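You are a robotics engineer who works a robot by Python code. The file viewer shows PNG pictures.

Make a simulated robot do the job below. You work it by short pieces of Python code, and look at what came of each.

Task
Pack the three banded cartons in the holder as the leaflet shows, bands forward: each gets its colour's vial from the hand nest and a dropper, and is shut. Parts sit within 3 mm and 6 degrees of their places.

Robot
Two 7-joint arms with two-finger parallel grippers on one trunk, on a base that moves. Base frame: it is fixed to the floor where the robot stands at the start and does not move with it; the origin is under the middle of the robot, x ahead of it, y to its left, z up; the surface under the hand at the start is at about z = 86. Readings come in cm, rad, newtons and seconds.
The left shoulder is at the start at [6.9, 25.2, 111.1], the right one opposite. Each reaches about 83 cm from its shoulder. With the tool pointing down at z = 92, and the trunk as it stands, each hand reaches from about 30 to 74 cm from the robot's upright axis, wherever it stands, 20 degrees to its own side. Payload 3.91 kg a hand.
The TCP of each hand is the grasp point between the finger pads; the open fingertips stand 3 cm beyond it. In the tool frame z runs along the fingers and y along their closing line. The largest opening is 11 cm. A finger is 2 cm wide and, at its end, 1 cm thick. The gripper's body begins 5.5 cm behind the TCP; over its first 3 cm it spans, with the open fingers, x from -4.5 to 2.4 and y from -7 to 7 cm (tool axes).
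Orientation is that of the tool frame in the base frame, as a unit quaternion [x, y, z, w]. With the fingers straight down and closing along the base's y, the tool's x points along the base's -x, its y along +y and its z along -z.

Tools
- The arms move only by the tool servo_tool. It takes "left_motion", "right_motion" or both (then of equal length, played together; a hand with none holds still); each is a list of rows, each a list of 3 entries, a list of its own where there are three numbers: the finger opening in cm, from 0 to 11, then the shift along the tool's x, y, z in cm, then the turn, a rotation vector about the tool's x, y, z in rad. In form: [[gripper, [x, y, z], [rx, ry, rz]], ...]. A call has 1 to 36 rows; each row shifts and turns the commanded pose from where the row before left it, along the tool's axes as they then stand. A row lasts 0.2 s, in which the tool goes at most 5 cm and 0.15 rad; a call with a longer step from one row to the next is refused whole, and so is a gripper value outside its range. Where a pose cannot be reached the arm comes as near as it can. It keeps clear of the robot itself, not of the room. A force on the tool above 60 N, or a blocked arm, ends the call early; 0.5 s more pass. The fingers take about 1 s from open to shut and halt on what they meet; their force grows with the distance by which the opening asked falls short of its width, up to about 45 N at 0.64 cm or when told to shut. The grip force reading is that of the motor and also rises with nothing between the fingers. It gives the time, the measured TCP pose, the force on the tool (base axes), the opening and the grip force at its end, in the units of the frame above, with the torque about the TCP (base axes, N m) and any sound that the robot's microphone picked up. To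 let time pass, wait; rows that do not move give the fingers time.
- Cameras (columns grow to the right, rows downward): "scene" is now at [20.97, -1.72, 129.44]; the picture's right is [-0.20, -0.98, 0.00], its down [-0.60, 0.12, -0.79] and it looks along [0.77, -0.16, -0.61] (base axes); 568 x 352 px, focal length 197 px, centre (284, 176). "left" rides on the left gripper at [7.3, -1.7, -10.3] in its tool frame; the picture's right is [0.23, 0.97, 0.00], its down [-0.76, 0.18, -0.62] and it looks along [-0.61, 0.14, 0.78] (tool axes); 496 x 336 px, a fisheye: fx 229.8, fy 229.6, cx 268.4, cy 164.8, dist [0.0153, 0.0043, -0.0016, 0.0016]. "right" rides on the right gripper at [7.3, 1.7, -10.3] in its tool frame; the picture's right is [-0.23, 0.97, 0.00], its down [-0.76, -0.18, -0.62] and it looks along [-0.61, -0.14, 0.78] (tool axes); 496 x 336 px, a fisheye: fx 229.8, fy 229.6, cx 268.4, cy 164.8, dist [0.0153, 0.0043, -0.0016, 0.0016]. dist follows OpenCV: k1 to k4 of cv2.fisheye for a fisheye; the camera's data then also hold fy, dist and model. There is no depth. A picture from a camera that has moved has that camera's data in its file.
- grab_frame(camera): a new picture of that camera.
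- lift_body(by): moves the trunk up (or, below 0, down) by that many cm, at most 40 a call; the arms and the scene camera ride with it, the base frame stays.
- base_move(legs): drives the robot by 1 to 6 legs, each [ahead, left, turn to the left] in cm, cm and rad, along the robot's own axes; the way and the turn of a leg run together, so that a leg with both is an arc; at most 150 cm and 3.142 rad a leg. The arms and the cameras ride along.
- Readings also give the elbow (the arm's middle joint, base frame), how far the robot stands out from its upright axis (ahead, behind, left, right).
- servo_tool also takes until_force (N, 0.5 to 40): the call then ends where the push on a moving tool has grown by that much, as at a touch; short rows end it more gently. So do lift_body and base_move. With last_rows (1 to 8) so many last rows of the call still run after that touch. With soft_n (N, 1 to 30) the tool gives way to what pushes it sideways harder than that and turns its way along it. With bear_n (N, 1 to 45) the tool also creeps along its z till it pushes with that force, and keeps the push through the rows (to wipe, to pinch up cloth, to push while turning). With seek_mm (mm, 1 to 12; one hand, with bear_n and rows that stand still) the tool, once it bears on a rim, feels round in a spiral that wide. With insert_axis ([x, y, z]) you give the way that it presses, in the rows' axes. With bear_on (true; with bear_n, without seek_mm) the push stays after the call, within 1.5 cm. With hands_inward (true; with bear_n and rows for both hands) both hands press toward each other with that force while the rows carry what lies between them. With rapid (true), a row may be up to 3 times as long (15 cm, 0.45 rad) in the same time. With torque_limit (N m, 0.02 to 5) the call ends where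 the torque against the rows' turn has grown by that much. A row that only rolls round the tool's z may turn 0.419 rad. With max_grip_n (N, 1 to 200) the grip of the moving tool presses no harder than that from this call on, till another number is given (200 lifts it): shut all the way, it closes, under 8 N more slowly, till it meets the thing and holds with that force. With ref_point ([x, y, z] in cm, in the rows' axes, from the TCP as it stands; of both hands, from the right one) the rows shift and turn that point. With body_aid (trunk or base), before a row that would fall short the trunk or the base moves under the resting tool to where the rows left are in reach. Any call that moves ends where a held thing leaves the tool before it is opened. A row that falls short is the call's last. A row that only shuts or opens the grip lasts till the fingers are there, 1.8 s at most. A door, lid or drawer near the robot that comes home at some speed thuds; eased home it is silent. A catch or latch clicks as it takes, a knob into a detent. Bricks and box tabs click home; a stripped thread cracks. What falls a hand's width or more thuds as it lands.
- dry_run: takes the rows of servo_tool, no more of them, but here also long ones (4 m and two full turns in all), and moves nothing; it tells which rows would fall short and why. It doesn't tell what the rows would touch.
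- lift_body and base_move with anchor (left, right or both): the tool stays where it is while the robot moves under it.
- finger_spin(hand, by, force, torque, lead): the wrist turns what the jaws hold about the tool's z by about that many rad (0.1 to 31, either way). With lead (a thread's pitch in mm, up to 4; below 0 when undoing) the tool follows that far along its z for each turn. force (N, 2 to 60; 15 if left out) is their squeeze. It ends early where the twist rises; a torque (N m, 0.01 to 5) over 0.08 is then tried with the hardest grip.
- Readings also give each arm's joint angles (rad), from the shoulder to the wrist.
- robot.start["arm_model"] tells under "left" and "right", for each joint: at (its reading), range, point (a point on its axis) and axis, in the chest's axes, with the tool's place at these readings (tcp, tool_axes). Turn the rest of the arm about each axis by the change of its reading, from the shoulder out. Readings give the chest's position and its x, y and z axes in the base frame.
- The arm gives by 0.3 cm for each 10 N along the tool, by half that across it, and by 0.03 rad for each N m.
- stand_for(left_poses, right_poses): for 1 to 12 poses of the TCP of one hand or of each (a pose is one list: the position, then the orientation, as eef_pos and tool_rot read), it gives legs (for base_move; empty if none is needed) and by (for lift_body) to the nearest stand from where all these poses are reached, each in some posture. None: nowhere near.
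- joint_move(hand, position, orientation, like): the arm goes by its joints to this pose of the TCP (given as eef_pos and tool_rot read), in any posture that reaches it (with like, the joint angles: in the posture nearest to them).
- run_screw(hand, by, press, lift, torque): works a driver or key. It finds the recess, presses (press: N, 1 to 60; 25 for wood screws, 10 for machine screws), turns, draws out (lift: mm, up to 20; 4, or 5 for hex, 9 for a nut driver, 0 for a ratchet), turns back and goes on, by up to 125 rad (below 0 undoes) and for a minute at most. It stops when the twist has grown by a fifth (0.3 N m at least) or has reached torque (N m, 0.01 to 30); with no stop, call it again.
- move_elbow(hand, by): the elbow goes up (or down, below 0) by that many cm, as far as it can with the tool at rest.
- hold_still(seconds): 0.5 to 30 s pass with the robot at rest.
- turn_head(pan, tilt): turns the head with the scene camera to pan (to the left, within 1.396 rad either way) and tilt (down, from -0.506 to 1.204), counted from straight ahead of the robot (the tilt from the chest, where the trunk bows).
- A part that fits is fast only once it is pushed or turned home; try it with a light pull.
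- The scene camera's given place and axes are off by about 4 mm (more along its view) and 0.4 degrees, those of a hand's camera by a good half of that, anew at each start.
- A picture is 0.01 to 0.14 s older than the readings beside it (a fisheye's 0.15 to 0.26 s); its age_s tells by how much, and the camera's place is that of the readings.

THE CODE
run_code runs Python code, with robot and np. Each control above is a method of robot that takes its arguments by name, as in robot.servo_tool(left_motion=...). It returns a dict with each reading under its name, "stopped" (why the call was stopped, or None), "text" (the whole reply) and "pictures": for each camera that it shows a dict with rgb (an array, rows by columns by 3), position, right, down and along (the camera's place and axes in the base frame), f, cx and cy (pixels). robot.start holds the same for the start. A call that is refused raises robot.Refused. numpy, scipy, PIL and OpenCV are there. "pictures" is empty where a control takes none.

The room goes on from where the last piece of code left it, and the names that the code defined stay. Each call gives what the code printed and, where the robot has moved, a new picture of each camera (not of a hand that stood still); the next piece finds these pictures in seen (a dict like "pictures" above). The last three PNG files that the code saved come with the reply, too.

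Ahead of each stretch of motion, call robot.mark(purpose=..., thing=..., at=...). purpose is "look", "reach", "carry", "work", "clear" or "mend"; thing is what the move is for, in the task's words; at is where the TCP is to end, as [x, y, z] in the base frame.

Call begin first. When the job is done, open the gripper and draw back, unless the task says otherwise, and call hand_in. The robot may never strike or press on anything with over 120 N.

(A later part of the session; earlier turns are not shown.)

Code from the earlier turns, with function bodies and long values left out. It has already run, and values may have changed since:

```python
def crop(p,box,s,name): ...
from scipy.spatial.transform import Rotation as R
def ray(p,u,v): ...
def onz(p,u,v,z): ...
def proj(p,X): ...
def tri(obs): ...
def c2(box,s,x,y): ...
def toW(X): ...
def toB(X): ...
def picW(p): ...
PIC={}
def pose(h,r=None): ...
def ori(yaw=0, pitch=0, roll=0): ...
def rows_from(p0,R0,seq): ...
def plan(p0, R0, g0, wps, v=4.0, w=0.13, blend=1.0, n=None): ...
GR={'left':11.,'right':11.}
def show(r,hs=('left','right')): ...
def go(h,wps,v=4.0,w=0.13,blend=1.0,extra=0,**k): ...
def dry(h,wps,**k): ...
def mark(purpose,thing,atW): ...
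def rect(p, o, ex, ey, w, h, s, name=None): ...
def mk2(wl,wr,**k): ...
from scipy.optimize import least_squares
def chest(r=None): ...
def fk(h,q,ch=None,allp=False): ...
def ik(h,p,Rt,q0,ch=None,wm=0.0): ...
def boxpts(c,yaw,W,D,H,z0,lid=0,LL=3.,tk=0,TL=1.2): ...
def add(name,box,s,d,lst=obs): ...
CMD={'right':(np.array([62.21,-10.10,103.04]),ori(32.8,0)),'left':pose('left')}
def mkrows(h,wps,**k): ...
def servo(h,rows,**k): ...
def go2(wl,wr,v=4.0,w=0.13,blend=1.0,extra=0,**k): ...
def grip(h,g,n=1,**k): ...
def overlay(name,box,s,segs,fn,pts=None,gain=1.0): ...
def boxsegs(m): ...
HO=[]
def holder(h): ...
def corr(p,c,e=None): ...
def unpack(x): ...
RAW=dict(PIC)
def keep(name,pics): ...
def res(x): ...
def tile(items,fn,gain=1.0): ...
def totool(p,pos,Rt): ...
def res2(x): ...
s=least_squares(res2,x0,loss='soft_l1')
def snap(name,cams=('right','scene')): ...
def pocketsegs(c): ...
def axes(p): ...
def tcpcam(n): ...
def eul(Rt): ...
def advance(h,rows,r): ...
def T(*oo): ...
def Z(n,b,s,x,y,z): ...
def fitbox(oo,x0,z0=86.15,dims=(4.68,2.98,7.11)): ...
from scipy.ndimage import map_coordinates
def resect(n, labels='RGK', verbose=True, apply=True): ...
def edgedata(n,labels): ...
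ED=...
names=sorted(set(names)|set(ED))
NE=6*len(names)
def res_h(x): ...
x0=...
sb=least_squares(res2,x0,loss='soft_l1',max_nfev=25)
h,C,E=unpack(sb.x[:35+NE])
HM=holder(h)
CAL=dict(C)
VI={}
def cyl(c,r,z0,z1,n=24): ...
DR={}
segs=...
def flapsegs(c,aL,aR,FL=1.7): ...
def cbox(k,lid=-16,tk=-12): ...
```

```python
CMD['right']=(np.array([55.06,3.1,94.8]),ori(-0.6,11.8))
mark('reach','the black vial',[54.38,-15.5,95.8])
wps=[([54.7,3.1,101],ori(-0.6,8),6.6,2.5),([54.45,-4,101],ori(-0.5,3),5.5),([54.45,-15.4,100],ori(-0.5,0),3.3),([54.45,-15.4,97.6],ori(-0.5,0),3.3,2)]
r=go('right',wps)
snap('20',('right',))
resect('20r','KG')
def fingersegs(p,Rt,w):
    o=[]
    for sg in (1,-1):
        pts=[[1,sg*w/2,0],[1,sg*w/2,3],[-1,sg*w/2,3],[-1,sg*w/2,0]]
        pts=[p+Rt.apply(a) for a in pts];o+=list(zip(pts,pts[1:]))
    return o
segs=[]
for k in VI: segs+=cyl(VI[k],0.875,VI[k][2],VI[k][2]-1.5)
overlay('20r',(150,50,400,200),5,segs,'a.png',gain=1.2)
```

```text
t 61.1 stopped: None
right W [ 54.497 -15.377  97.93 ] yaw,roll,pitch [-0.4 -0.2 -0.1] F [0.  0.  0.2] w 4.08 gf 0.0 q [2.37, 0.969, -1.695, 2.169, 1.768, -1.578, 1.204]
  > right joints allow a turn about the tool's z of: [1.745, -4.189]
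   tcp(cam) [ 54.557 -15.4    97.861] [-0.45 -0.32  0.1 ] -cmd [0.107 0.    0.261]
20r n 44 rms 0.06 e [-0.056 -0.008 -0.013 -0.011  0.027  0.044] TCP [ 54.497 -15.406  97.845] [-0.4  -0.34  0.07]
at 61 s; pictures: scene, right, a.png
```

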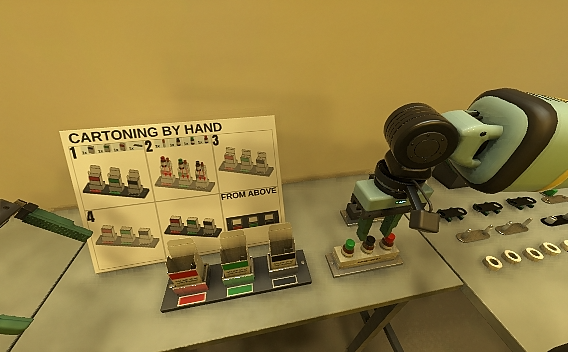

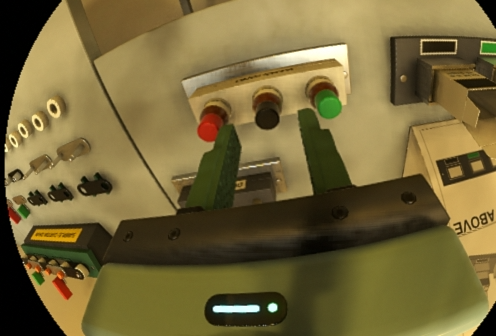

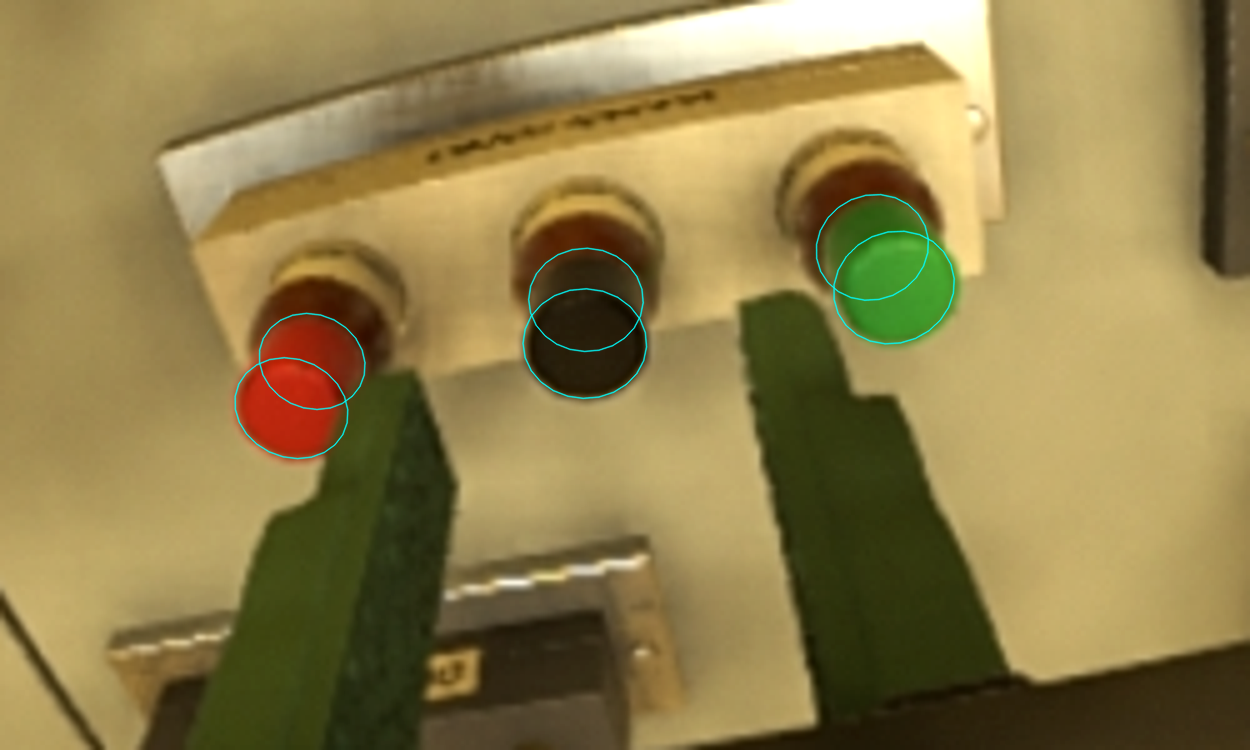

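```python
def plan_g(p0,R0,g0,wps,**k):
    seq=plan(p0,R0,0,[(wp[0],wp[1],i+1)+tuple(wp[3:]) for i,wp in enumerate(wps)],**k)
    return [(p,Rt,wps[int(np.clip(np.ceil(g-0.15)-1,0,len(wps)-1))][2]) for p,Rt,g in seq]
def mkrows(h,wps,**k):
    p0,R0=CMD[h]
    return rows_from(p0,R0,plan_g(p0,R0,GR[h],wps,**k))
def sync(name,labels,h='right'):
    snap(name,(h,));t=resect(name+h[0],labels)
    if t is None: t=tcpcam(name+h[0])
    CMD[h]=t;return t
CMD['right']=resect('20r','KG')
O0=ori(-0.5,0)
r=go('right',[([54.38,-15.5,95.72],O0,3.2)],v=1.2,blend=0.6)
r=grip('right',0,max_grip_n=8)
t=sync('21','KG')
segs=cyl(VI['K'],0.875,VI['K'][2],VI['K'][2]-1.5)+fingersegs(*t,1.8)
overlay('21r',(210,60,330,170),9,segs,'a.png',gain=1.4)
```

```text
20r n 44 rms 0.06 e [-0.056 -0.008 -0.013 -0.011  0.027  0.044] TCP [ 54.497 -15.406  97.845] [-0.4  -0.34  0.07]
t 62.3 stopped: None
right W [ 54.408 -15.53   95.66 ] yaw,roll,pitch [-0.4  0.3 -0.1] F [-0.5 -0.9 -0.1] w 3.15 gf 0.0 q [2.323, 0.983, -1.714, 2.189, 1.716, -1.538, 1.208]
  > right joints allow a turn about the tool's z of: [1.745, -4.189]
   tcp(cam) [ 54.312 -15.45   95.642] [-0.42  0.26  0.09] -cmd [-0.068  0.05  -0.078]
t 63.7 stopped: None
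right W [ 54.389 -15.536  95.67 ] yaw,roll,pitch [-0.4  0.3 -0.1] F [ 0.7  0.4 -0.6] w 1.68 gf 10.9 q [2.323, 0.983, -1.714, 2.189, 1.716, -1.538, 1.208]
  > right joints allow a turn about the tool's z of: [1.745, -4.189]
   tcp(cam) [ 54.304 -15.453  95.642] [-0.42  0.26  0.09] -cmd [-0.076  0.047 -0.078]
21r n 30 rms 0.07 e [ 0.001 -0.053 -0.064 -0.056  0.007  0.003] TCP [ 54.304 -15.516  95.579] [-0.41  0.2   0.08]
at 64 s; pictures: scene, right, a.png
```

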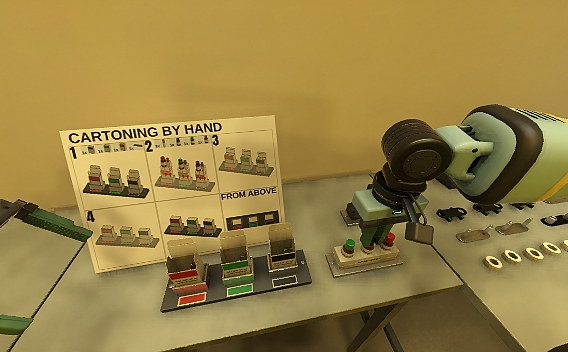

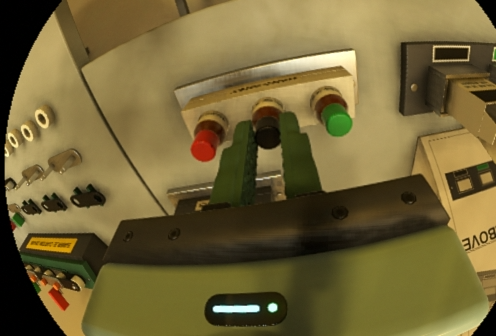

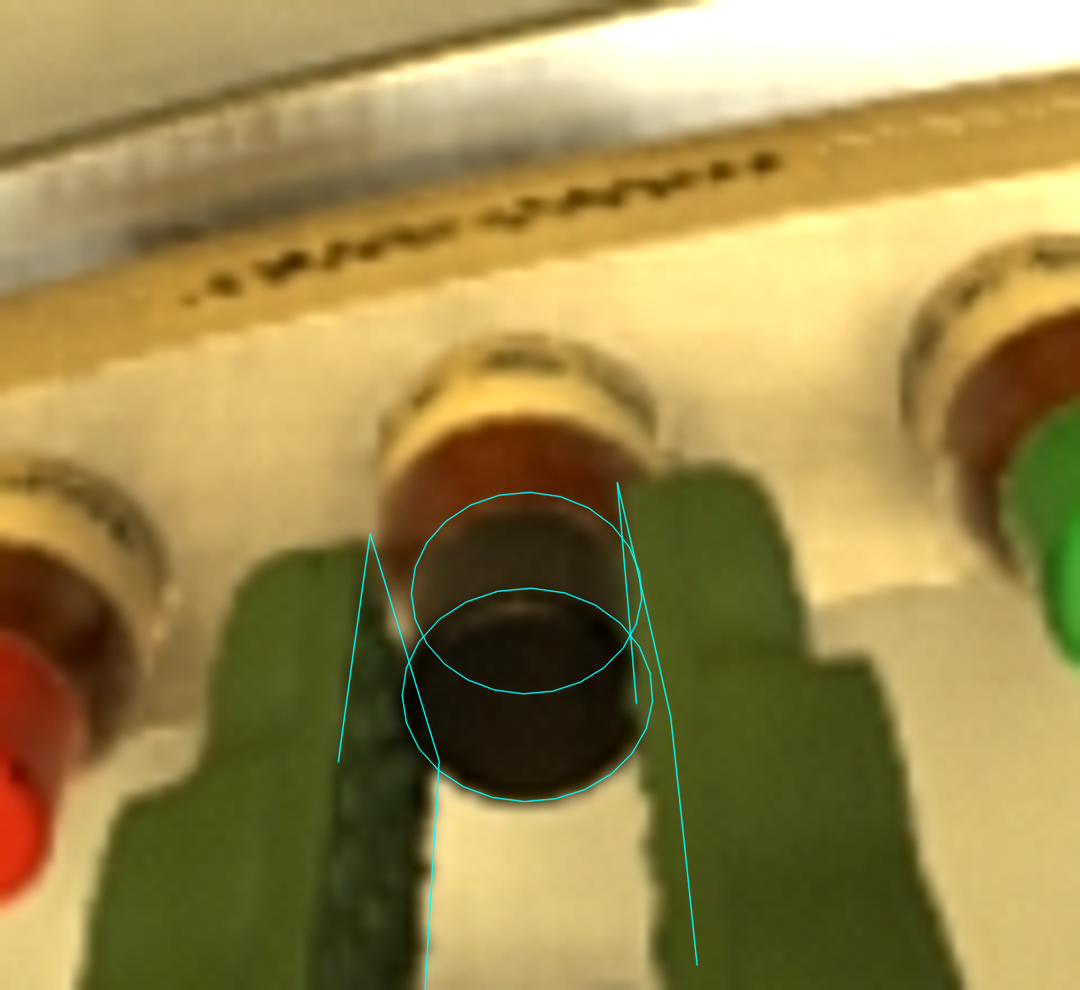

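```python
def cpos(k,x,y,z): return HM[k]*[1,1,0]+R.from_euler('z',-0.48,degrees=True).apply([x,y,0])+[0,0,z]
mark('carry','the black vial',cpos('K',0,0.8,99.2))
CMD['right']=(np.array([54.36,-15.5,95.62]),O0)
wps=[([54.36,-15.5,100],O0,0,2),([54.6,-12,106],O0,0),(cpos('K',-0.4,0.2,106.2),O0,0),(cpos('K',-0.03,0.8,104),O0,0,1.5)]
r=go('right',wps)
t=sync('22','KGR');snap('22',('left','scene'))
overlay('22r',(210,50,340,190),8,boxsegs(cbox('K',-8,-8))+cyl(t[0]+[0.08,0,0],0.875,t[0][2]-2.1,t[0][2]-3.6),'a.png',gain=1.4)
tile([('22s',(250,190,320,290),10)],'b.png',1.3)
```

```text
t 66.3 stopped: None
right W [ 55.647   4.005 104.23 ] yaw,roll,pitch [-0.9  0.2 -0.1] F [-0.7 -0.5  0.3] w 1.7 gf 6.2 q [2.447, 0.374, -1.609, 1.852, 1.927, -1.564, 1.492]
  > right joints allow a turn about the tool's z of: [1.745, -4.538]
   tcp(cam) [ 55.594   3.977 104.266] [-0.87  0.27  0.2 ] -cmd [0.081 0.184 0.266]
22r n 90 rms 0.07 e [-0.126  0.021 -0.026  0.008  0.066  0.058] TCP [ 55.458   4.007 104.231] [-0.81  0.28  0.13]
at 66 s; pictures: scene, right, a.png, b.png
```

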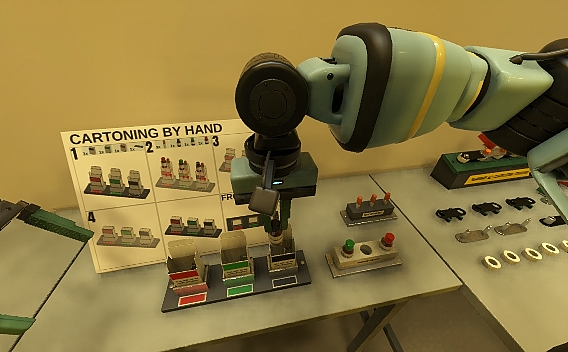

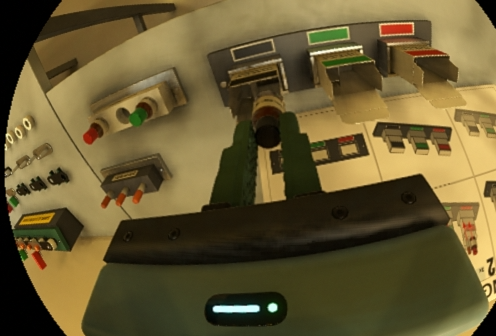

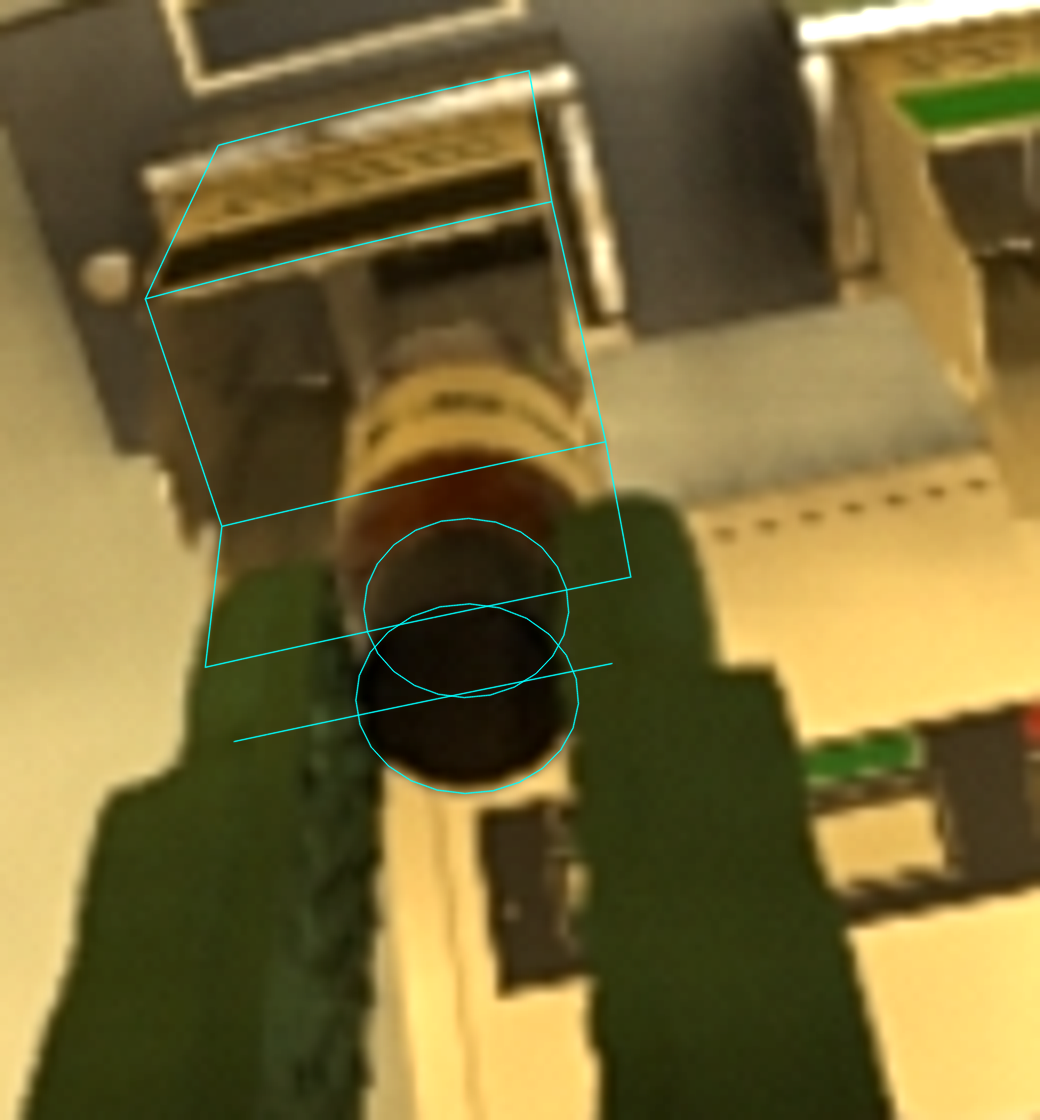

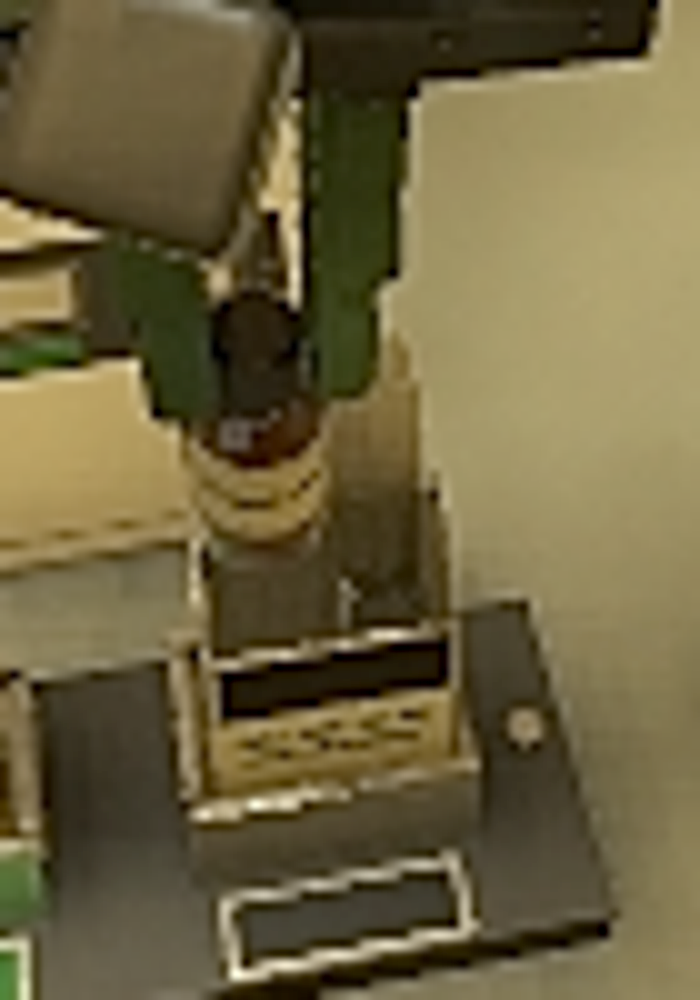

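```python
p=PIC['22r'];d=ray(p,*c2((210,50),8,465,320));print('vial bottom',p['position']+d*((t[0][0]+0.08-1.2)-p['position'][0])/d[0],'top',t[0][2]-2.1)
r=go('right',[(cpos('K',-0.06,0.78,103.2),O0,0,1.0),(cpos('K',-0.06,0.78,99.25),O0,0,1.0)],blend=0.6,until_force=2.5)
t=sync('23','KGR');snap('23',('left','scene'))
overlay('23r',(200,50,340,190),8,boxsegs(cbox('K',-8,-8))+flapsegs(HM['K'],0,0),'a.png',gain=1.4)
tile([('23s',(250,190,320,290),10)],'b.png',1.3)
```

```text
vial bottom [54.338  4.311 96.738] top 102.13088662791846
t 68.7 stopped: None
right W [55.519  3.537 99.17 ] yaw,roll,pitch [-0.4 -0.  -0.1] F [-0.2 -0.1  0.8] w 1.7 gf 6.7 q [2.37, 0.382, -1.676, 1.904, 1.833, -1.492, 1.508]
  > right joints allow a turn about the tool's z of: [1.745, -4.538]
   tcp(cam) [55.43   3.633 99.176] [-0.44 -0.19  0.01] -cmd [-0.053 -0.141 -0.074]
23r n 90 rms 0.06 e [ 0.042 -0.029  0.243 -0.002 -0.03   0.11 ] TCP [55.481  3.617 99.424] [-0.33 -0.2   0.04]
at 69 s; pictures: scene, right, a.png, b.png
```

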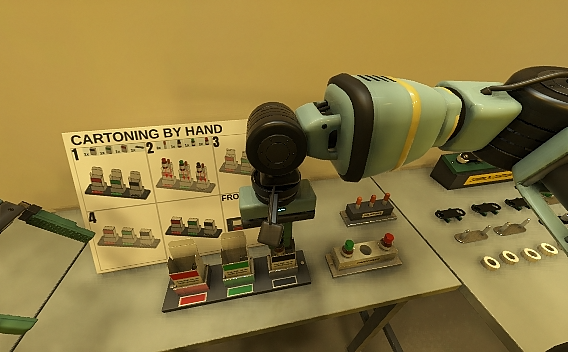

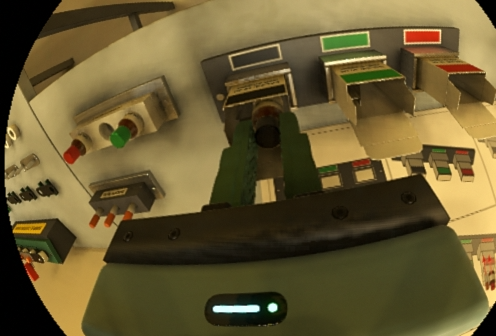

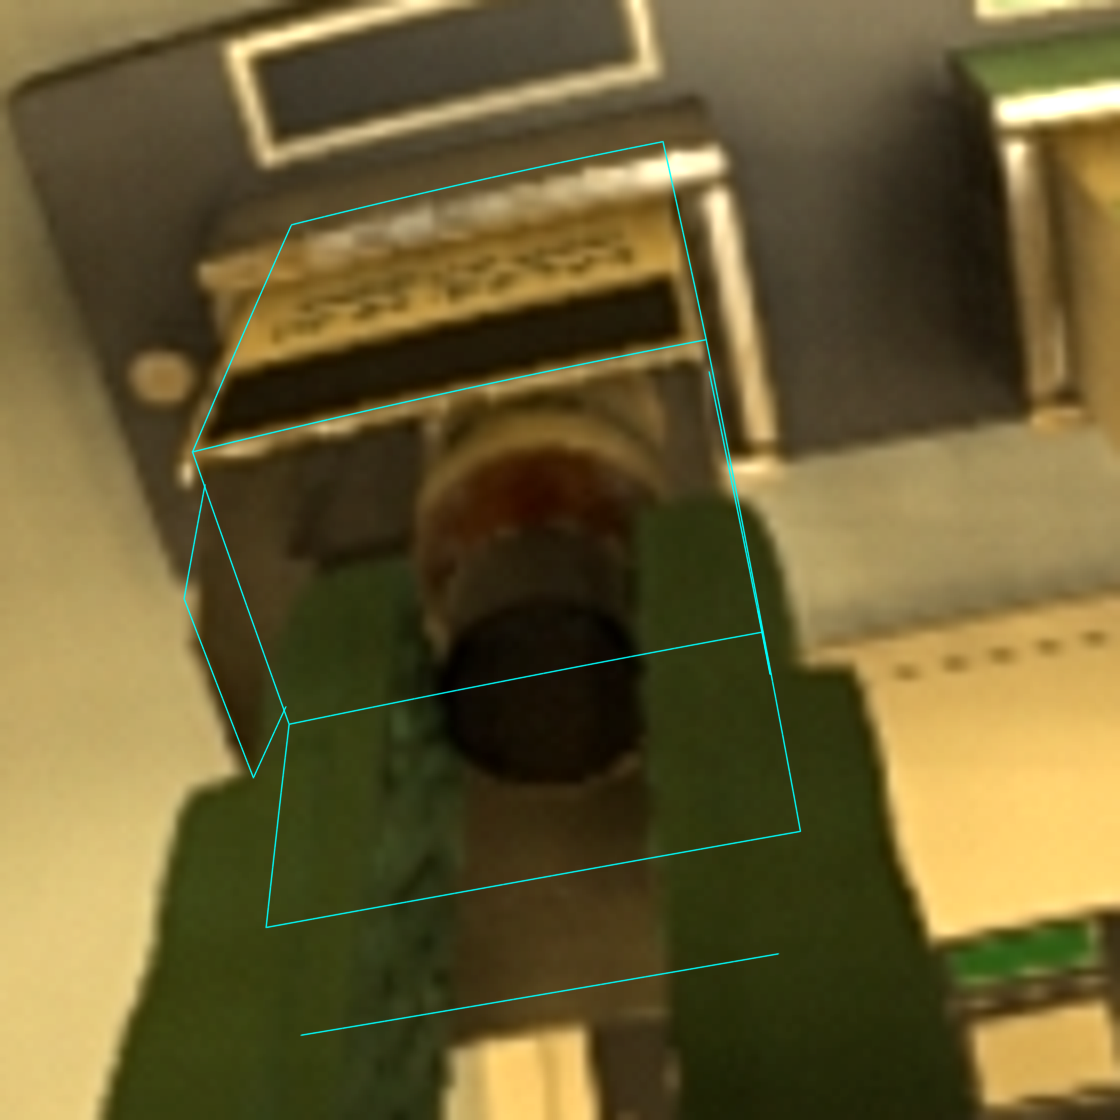

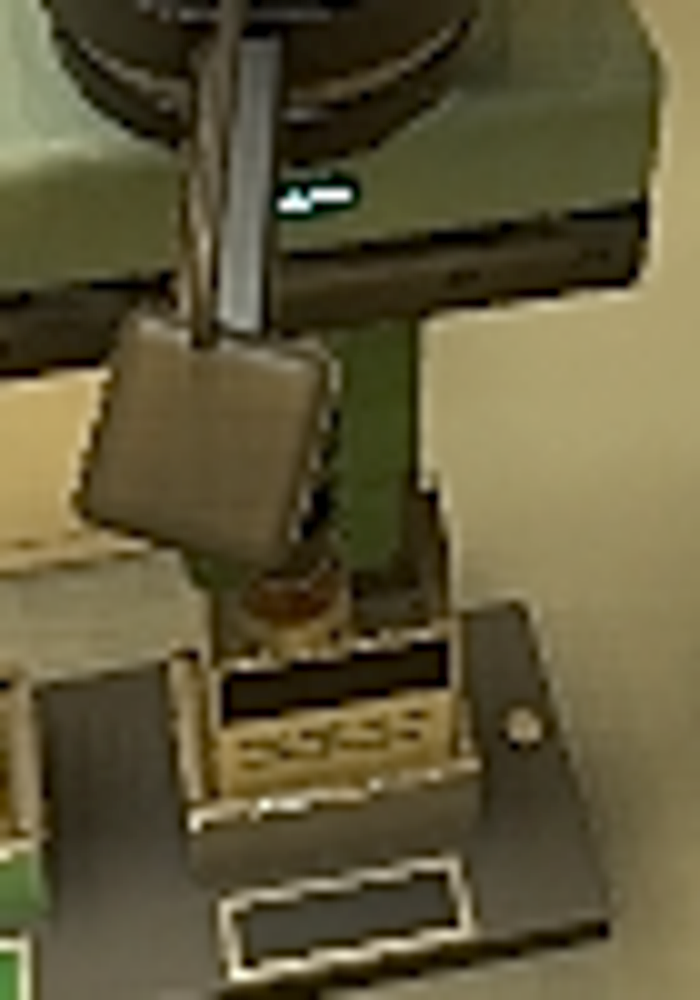

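```python
def vialpose(k,yb,zb,roll,x=-0.05,L=7.55):
    Rt=ori(-0.5,0,roll);b=cpos(k,x,yb,zb)
    return b-Rt.apply([0,0,L]),Rt
a=vialpose('K',0.72,91.8,7);b=vialpose('K',0.78,90.95,7);c=vialpose('K',0.72,90.1,0)
print(a[0],b[0],c[0],a[0]+a[1].apply([0,1.85,3])-cpos('K',0,0,94.25),b[0]+b[1].apply([0,1.85,3])-cpos('K',0,0,94.25),c[0]+c[1].apply([0,1.85,3])-cpos('K',0,0,94.25))
r=go('right',[(*a,0),(*b,0),(*c,0)],v=0.5,w=0.06,blend=0.5,until_force=2.5)
t=sync('24','KGR');snap('24',('left','scene'))
overlay('24r',(200,50,340,190),8,boxsegs(cbox('K',-8,-8))+flapsegs(HM['K'],0,0),'a.png',gain=1.4)
tile([('24s',(250,190,320,290),10)],'b.png',1.3)
```

```text
[55.484  2.793 99.294] [55.485  2.853 98.444] [55.492  3.713 97.65 ] [-0.033  2.002  2.292] [-0.032  2.062  1.442] [-0.028  2.57   0.4  ]
t 70.1 stopped: stopped in row 5 (right hand): the force on the tool changed by as much as was asked; the commanded pose now lies on the row's line, as far along as the tool got
right W [55.554  2.878 98.97 ] yaw,roll,pitch [-0.3  7.1 -0.2] F [-1.6  1.1  0.3] w 1.7 gf 6.1 q [2.327, 0.478, -1.642, 1.967, 1.805, -1.405, 1.485]
  > right joints allow a turn about the tool's z of: [1.571, -4.538]
  > stopped in row 5 (right hand): the force on the tool changed by as much as was asked; the commanded pose now lies on the row's line, as far along as the tool got
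   tcp(cam) [55.486  2.883 98.946] [-0.35  6.92 -0.04] -cmd [0. 0. 0.]
24r n 90 rms 0.08 e [ 0.036  0.01  -0.078  0.012 -0.01   0.008] TCP [55.524  2.896 98.869] [-0.34  6.93 -0.03]
at 70 s; pictures: scene, right, a.png, b.png
```

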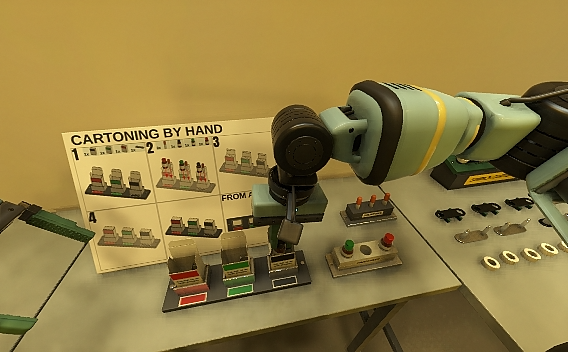

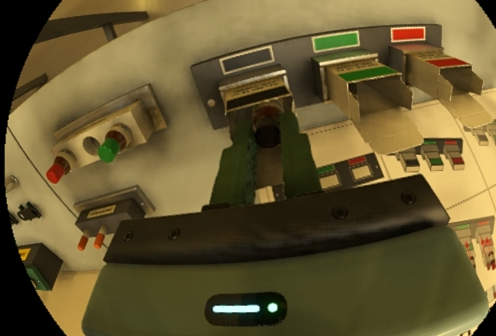

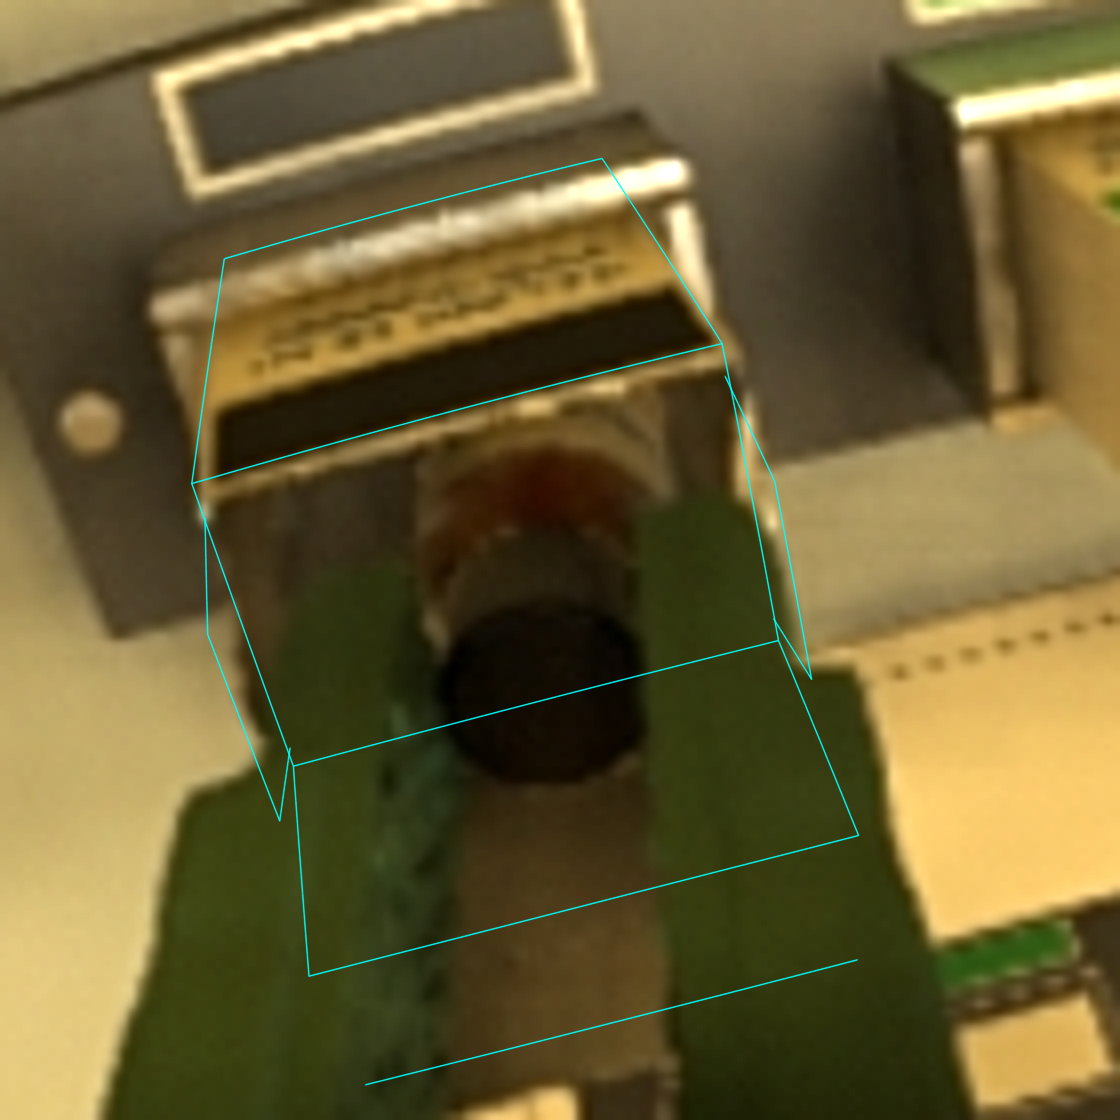

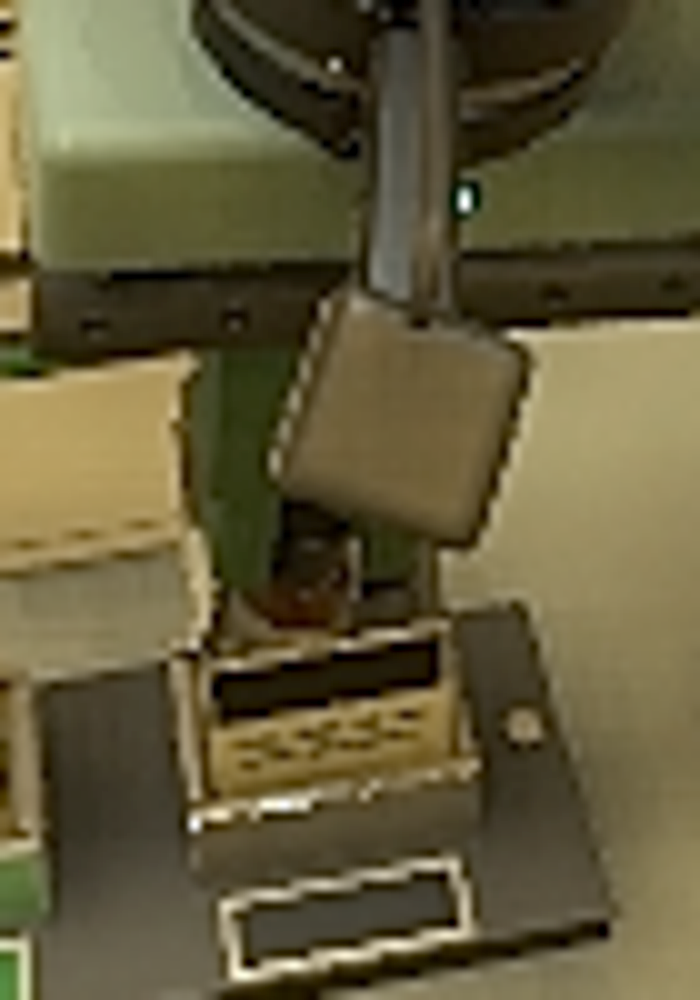

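```python
tile([('23r',(270,80,320,150),12),('24r',(270,80,320,150),12)],'a.png',1.8)
tile([('23l',(235,135,295,200),10),('24l',(235,135,295,200),10)],'b.png',1.3)
r=robot.hold_still(seconds=0.5);show(r,('right',));print(r['right_moment'])
```

```text
t 70.6 stopped: None
right W [55.563  2.881 98.97 ] yaw,roll,pitch [-0.3  7.1 -0.2] F [-0.7  0.2  0.2] w 1.7 gf 6.3 q [2.327, 0.478, -1.642, 1.965, 1.805, -1.405, 1.485]
[0.05, 0.02, -0.03]
at 71 s; pictures: scene, a.png, b.png
```

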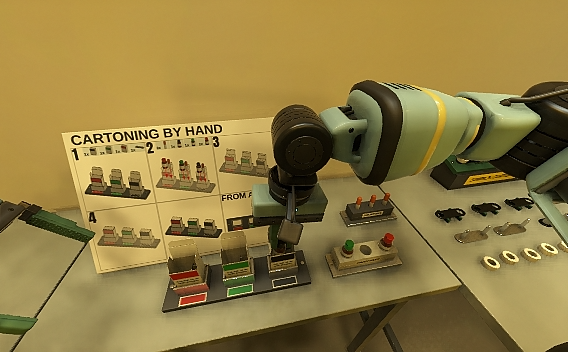

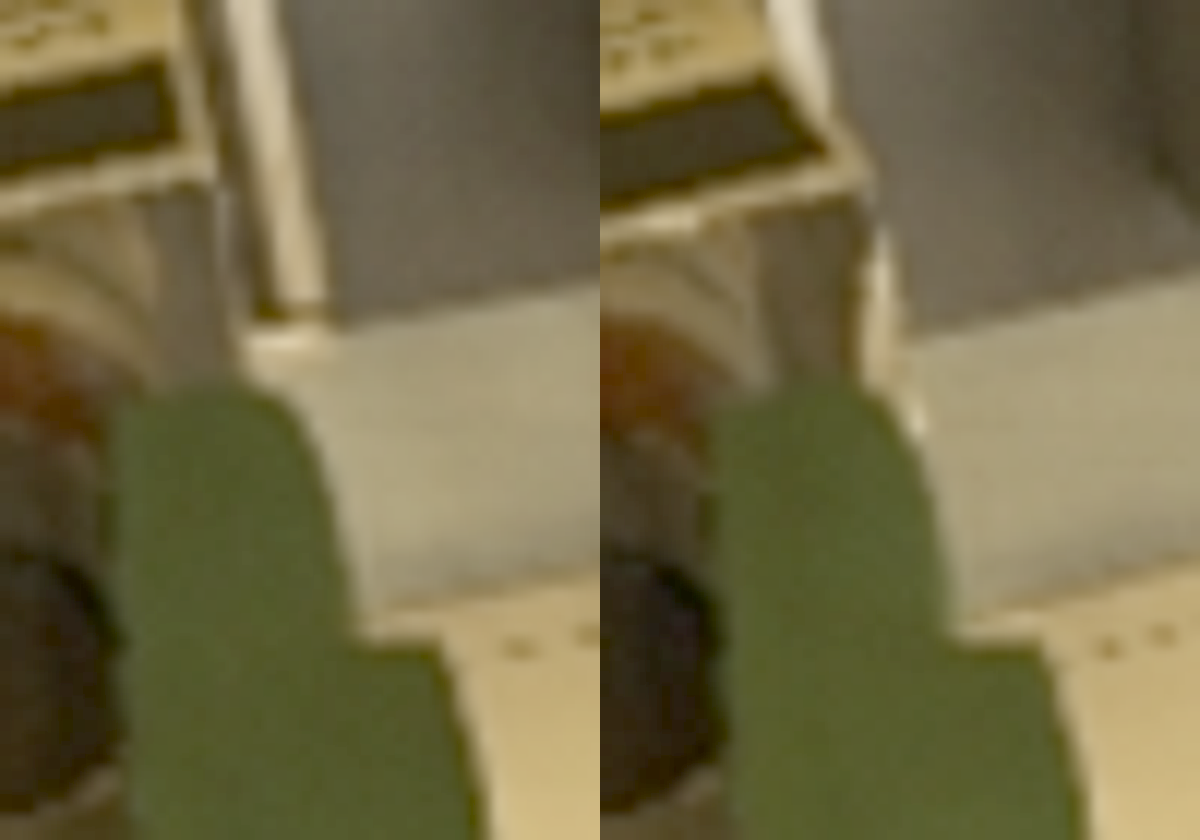

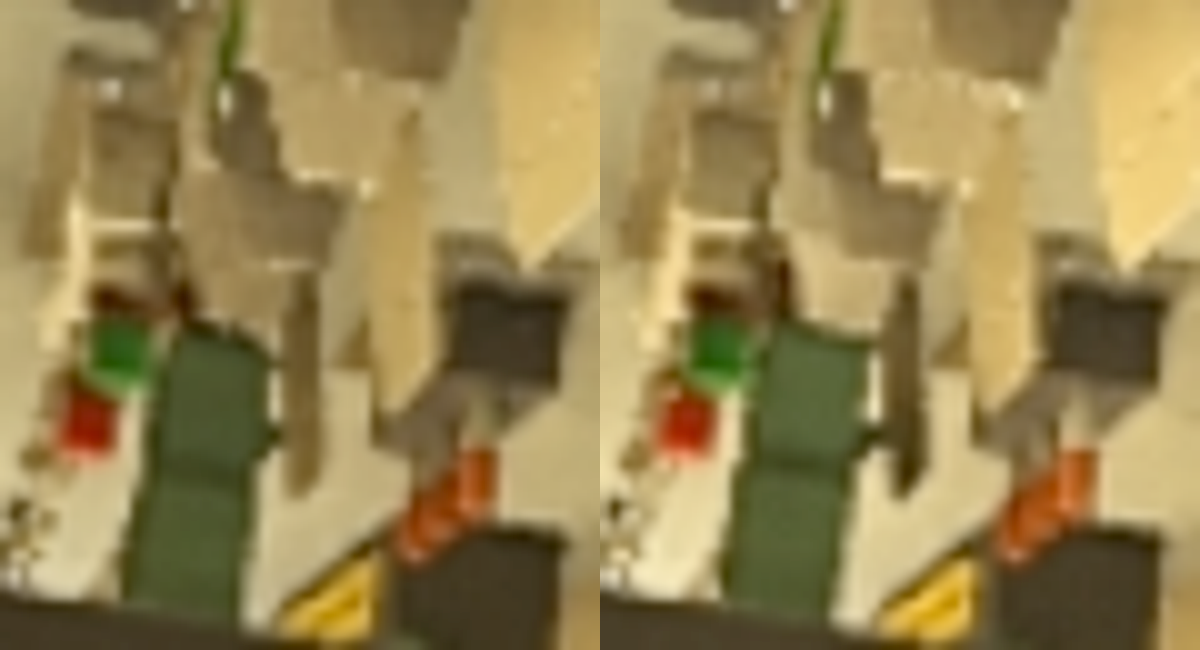

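```python
a=vialpose('K',0.86,91.45,11);b=vialpose('K',0.98,90.8,11);c=vialpose('K',0.76,90.15,1)
for q_ in (a,b,c): print(q_[0],q_[0]+q_[1].apply([0,1.9,3])-cpos('K',0,0,94.25),q_[0]+q_[1].apply([0,-1.9,3])-cpos('K',0,0,94.25))
r=go('right',[(*a,0),(*b,0),(*c,0)],v=0.4,w=0.06,blend=0.5,until_force=3)
t=sync('25','KGR');snap('25',('left','scene'))
overlay('25r',(200,50,340,190),8,boxsegs(cbox('K',-8,-8))+flapsegs(HM['K'],0,0),'a.png',gain=1.4)
tile([('25s',(250,190,320,290),10)],'b.png',1.3)
```

```text
[55.481  2.413 98.861] [-0.034  1.857  2.029] [-0.067 -1.873  1.304]
[55.482  2.533 98.211] [-0.033  1.977  1.379] [-0.066 -1.753  0.654]
[55.491  3.621 97.699] [-0.028  2.581  0.482] [-0.061 -1.219  0.416]
t 72.5 stopped: None
right W [55.658  3.527 97.79 ] yaw,roll,pitch [-0.4  1.1  0.1] F [ 0.1 -0.4 -0.3] w 1.7 gf 6.4 q [2.332, 0.398, -1.676, 1.922, 1.791, -1.47, 1.515]
  > right joints allow a turn about the tool's z of: [1.92, -4.538]
   tcp(cam) [55.607  3.581 97.827] [-0.4   1.17  0.17] -cmd [ 0.115 -0.04   0.128]
25r n 90 rms 0.07 e [-0.022 -0.036 -0.093 -0.075  0.021  0.066] TCP [55.583  3.54  97.733] [-0.34  1.09  0.15]
at 73 s; pictures: scene, right, a.png, b.png
```

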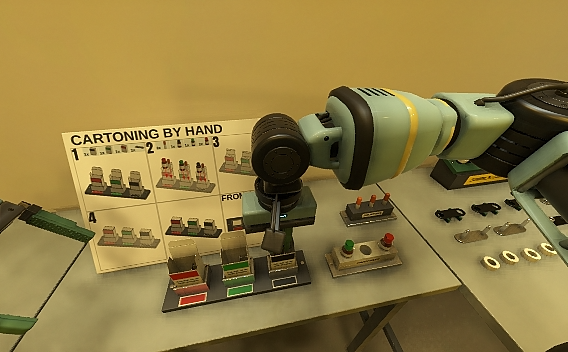

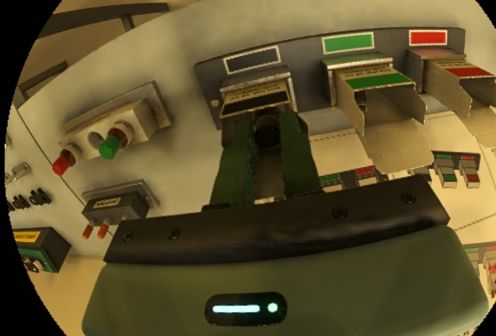

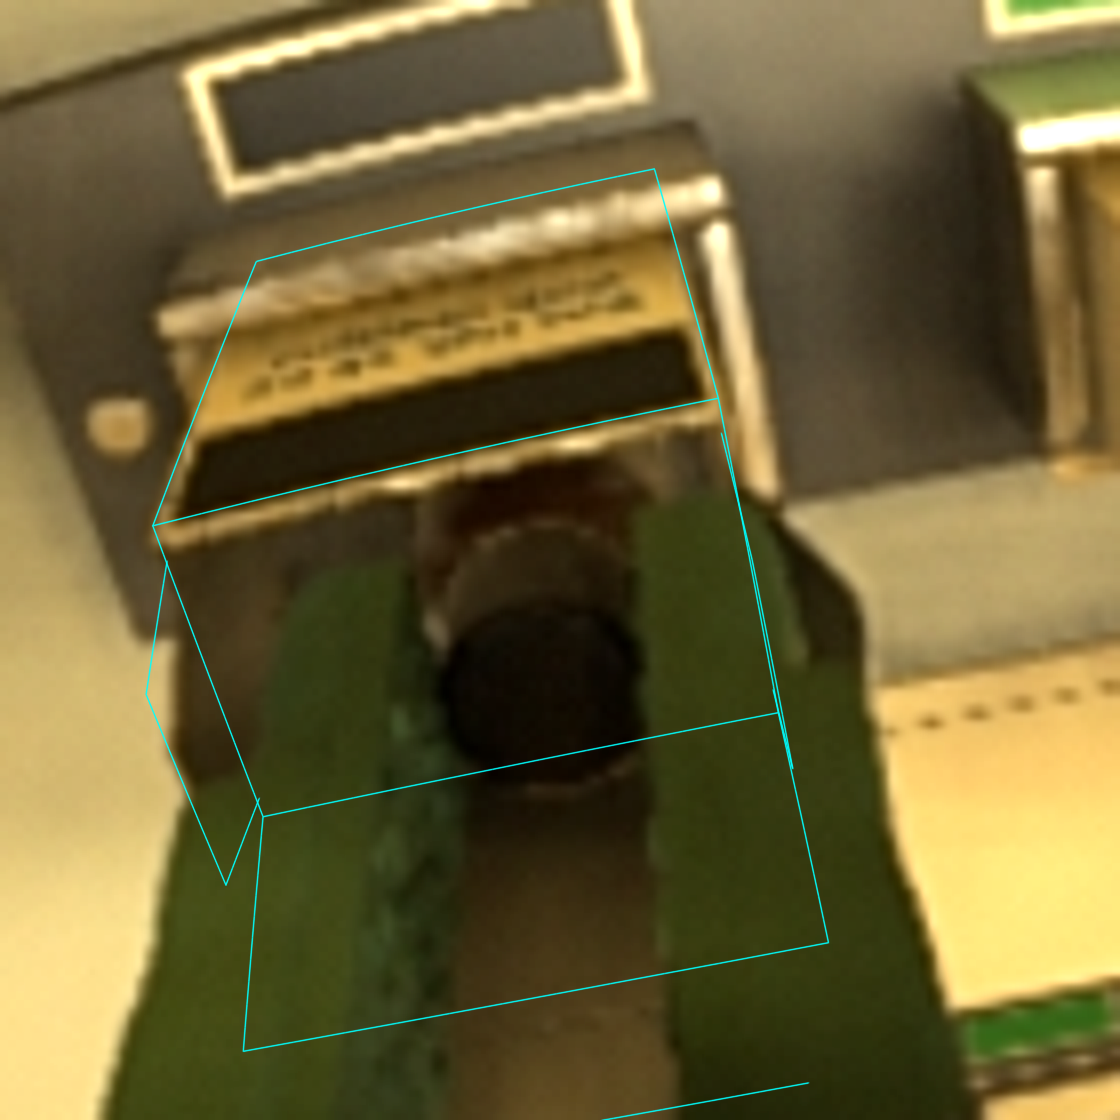

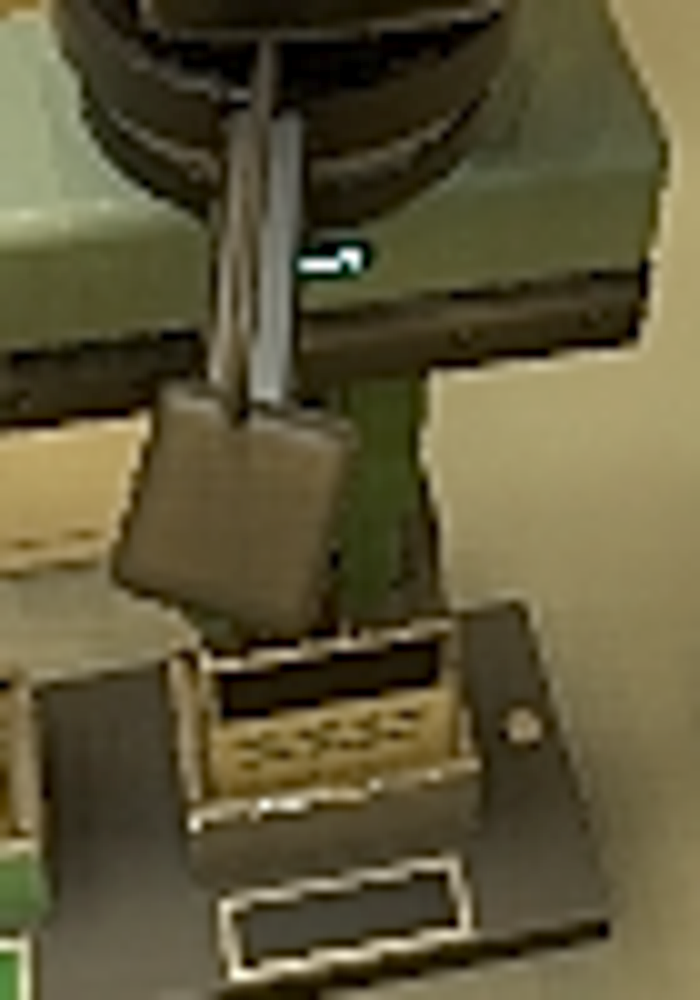

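```python
mark('clear','the black vial',cpos('K',0,0.5,102))
r=grip('right',2.08)
snap('26',('right',))
r=go('right',[(cpos('K',-0.05,0.5,102),O0,2.08)],v=2)
t=sync('27','KGR')
overlay('27r',(200,30,340,170),8,boxsegs(cbox('K',-8,-8))+cyl(cpos('K',0,0.8,0),0.875,92.6,92.6),'a.png',gain=1.6)
```

```text
t 73.5 stopped: None
right W [55.661  3.549 97.8  ] yaw,roll,pitch [-0.4  1.  -0. ] F [-0.4  0.1 -0.1] w 2.3 gf 0.1 q [2.332, 0.398, -1.676, 1.922, 1.791, -1.47, 1.515]
  > right joints allow a turn about the tool's z of: [1.92, -4.538]
   tcp(cam) [55.605  3.6   97.847] [-0.4   1.21  0.18] -cmd [0.023 0.059 0.114]
t 75.0 stopped: None
right W [ 55.427   3.697 102.03 ] yaw,roll,pitch [-0.9 -0.3 -0.2] F [-0.8  0.3  1.6] w 2.11 gf 0.0 q [2.395, 0.382, -1.634, 1.88, 1.878, -1.541, 1.503]
  > right joints allow a turn about the tool's z of: [1.745, -4.538]
   tcp(cam) [ 55.542   3.652 102.062] [-0.86 -0.32 -0.05] -cmd [0.052 0.159 0.062]
27r n 90 rms 0.07 e [-0.042 -0.053 -0.08  -0.066  0.034  0.077] TCP [ 55.497   3.596 101.979] [-0.78 -0.38 -0.09]
at 75 s; pictures: scene, right, a.png
```

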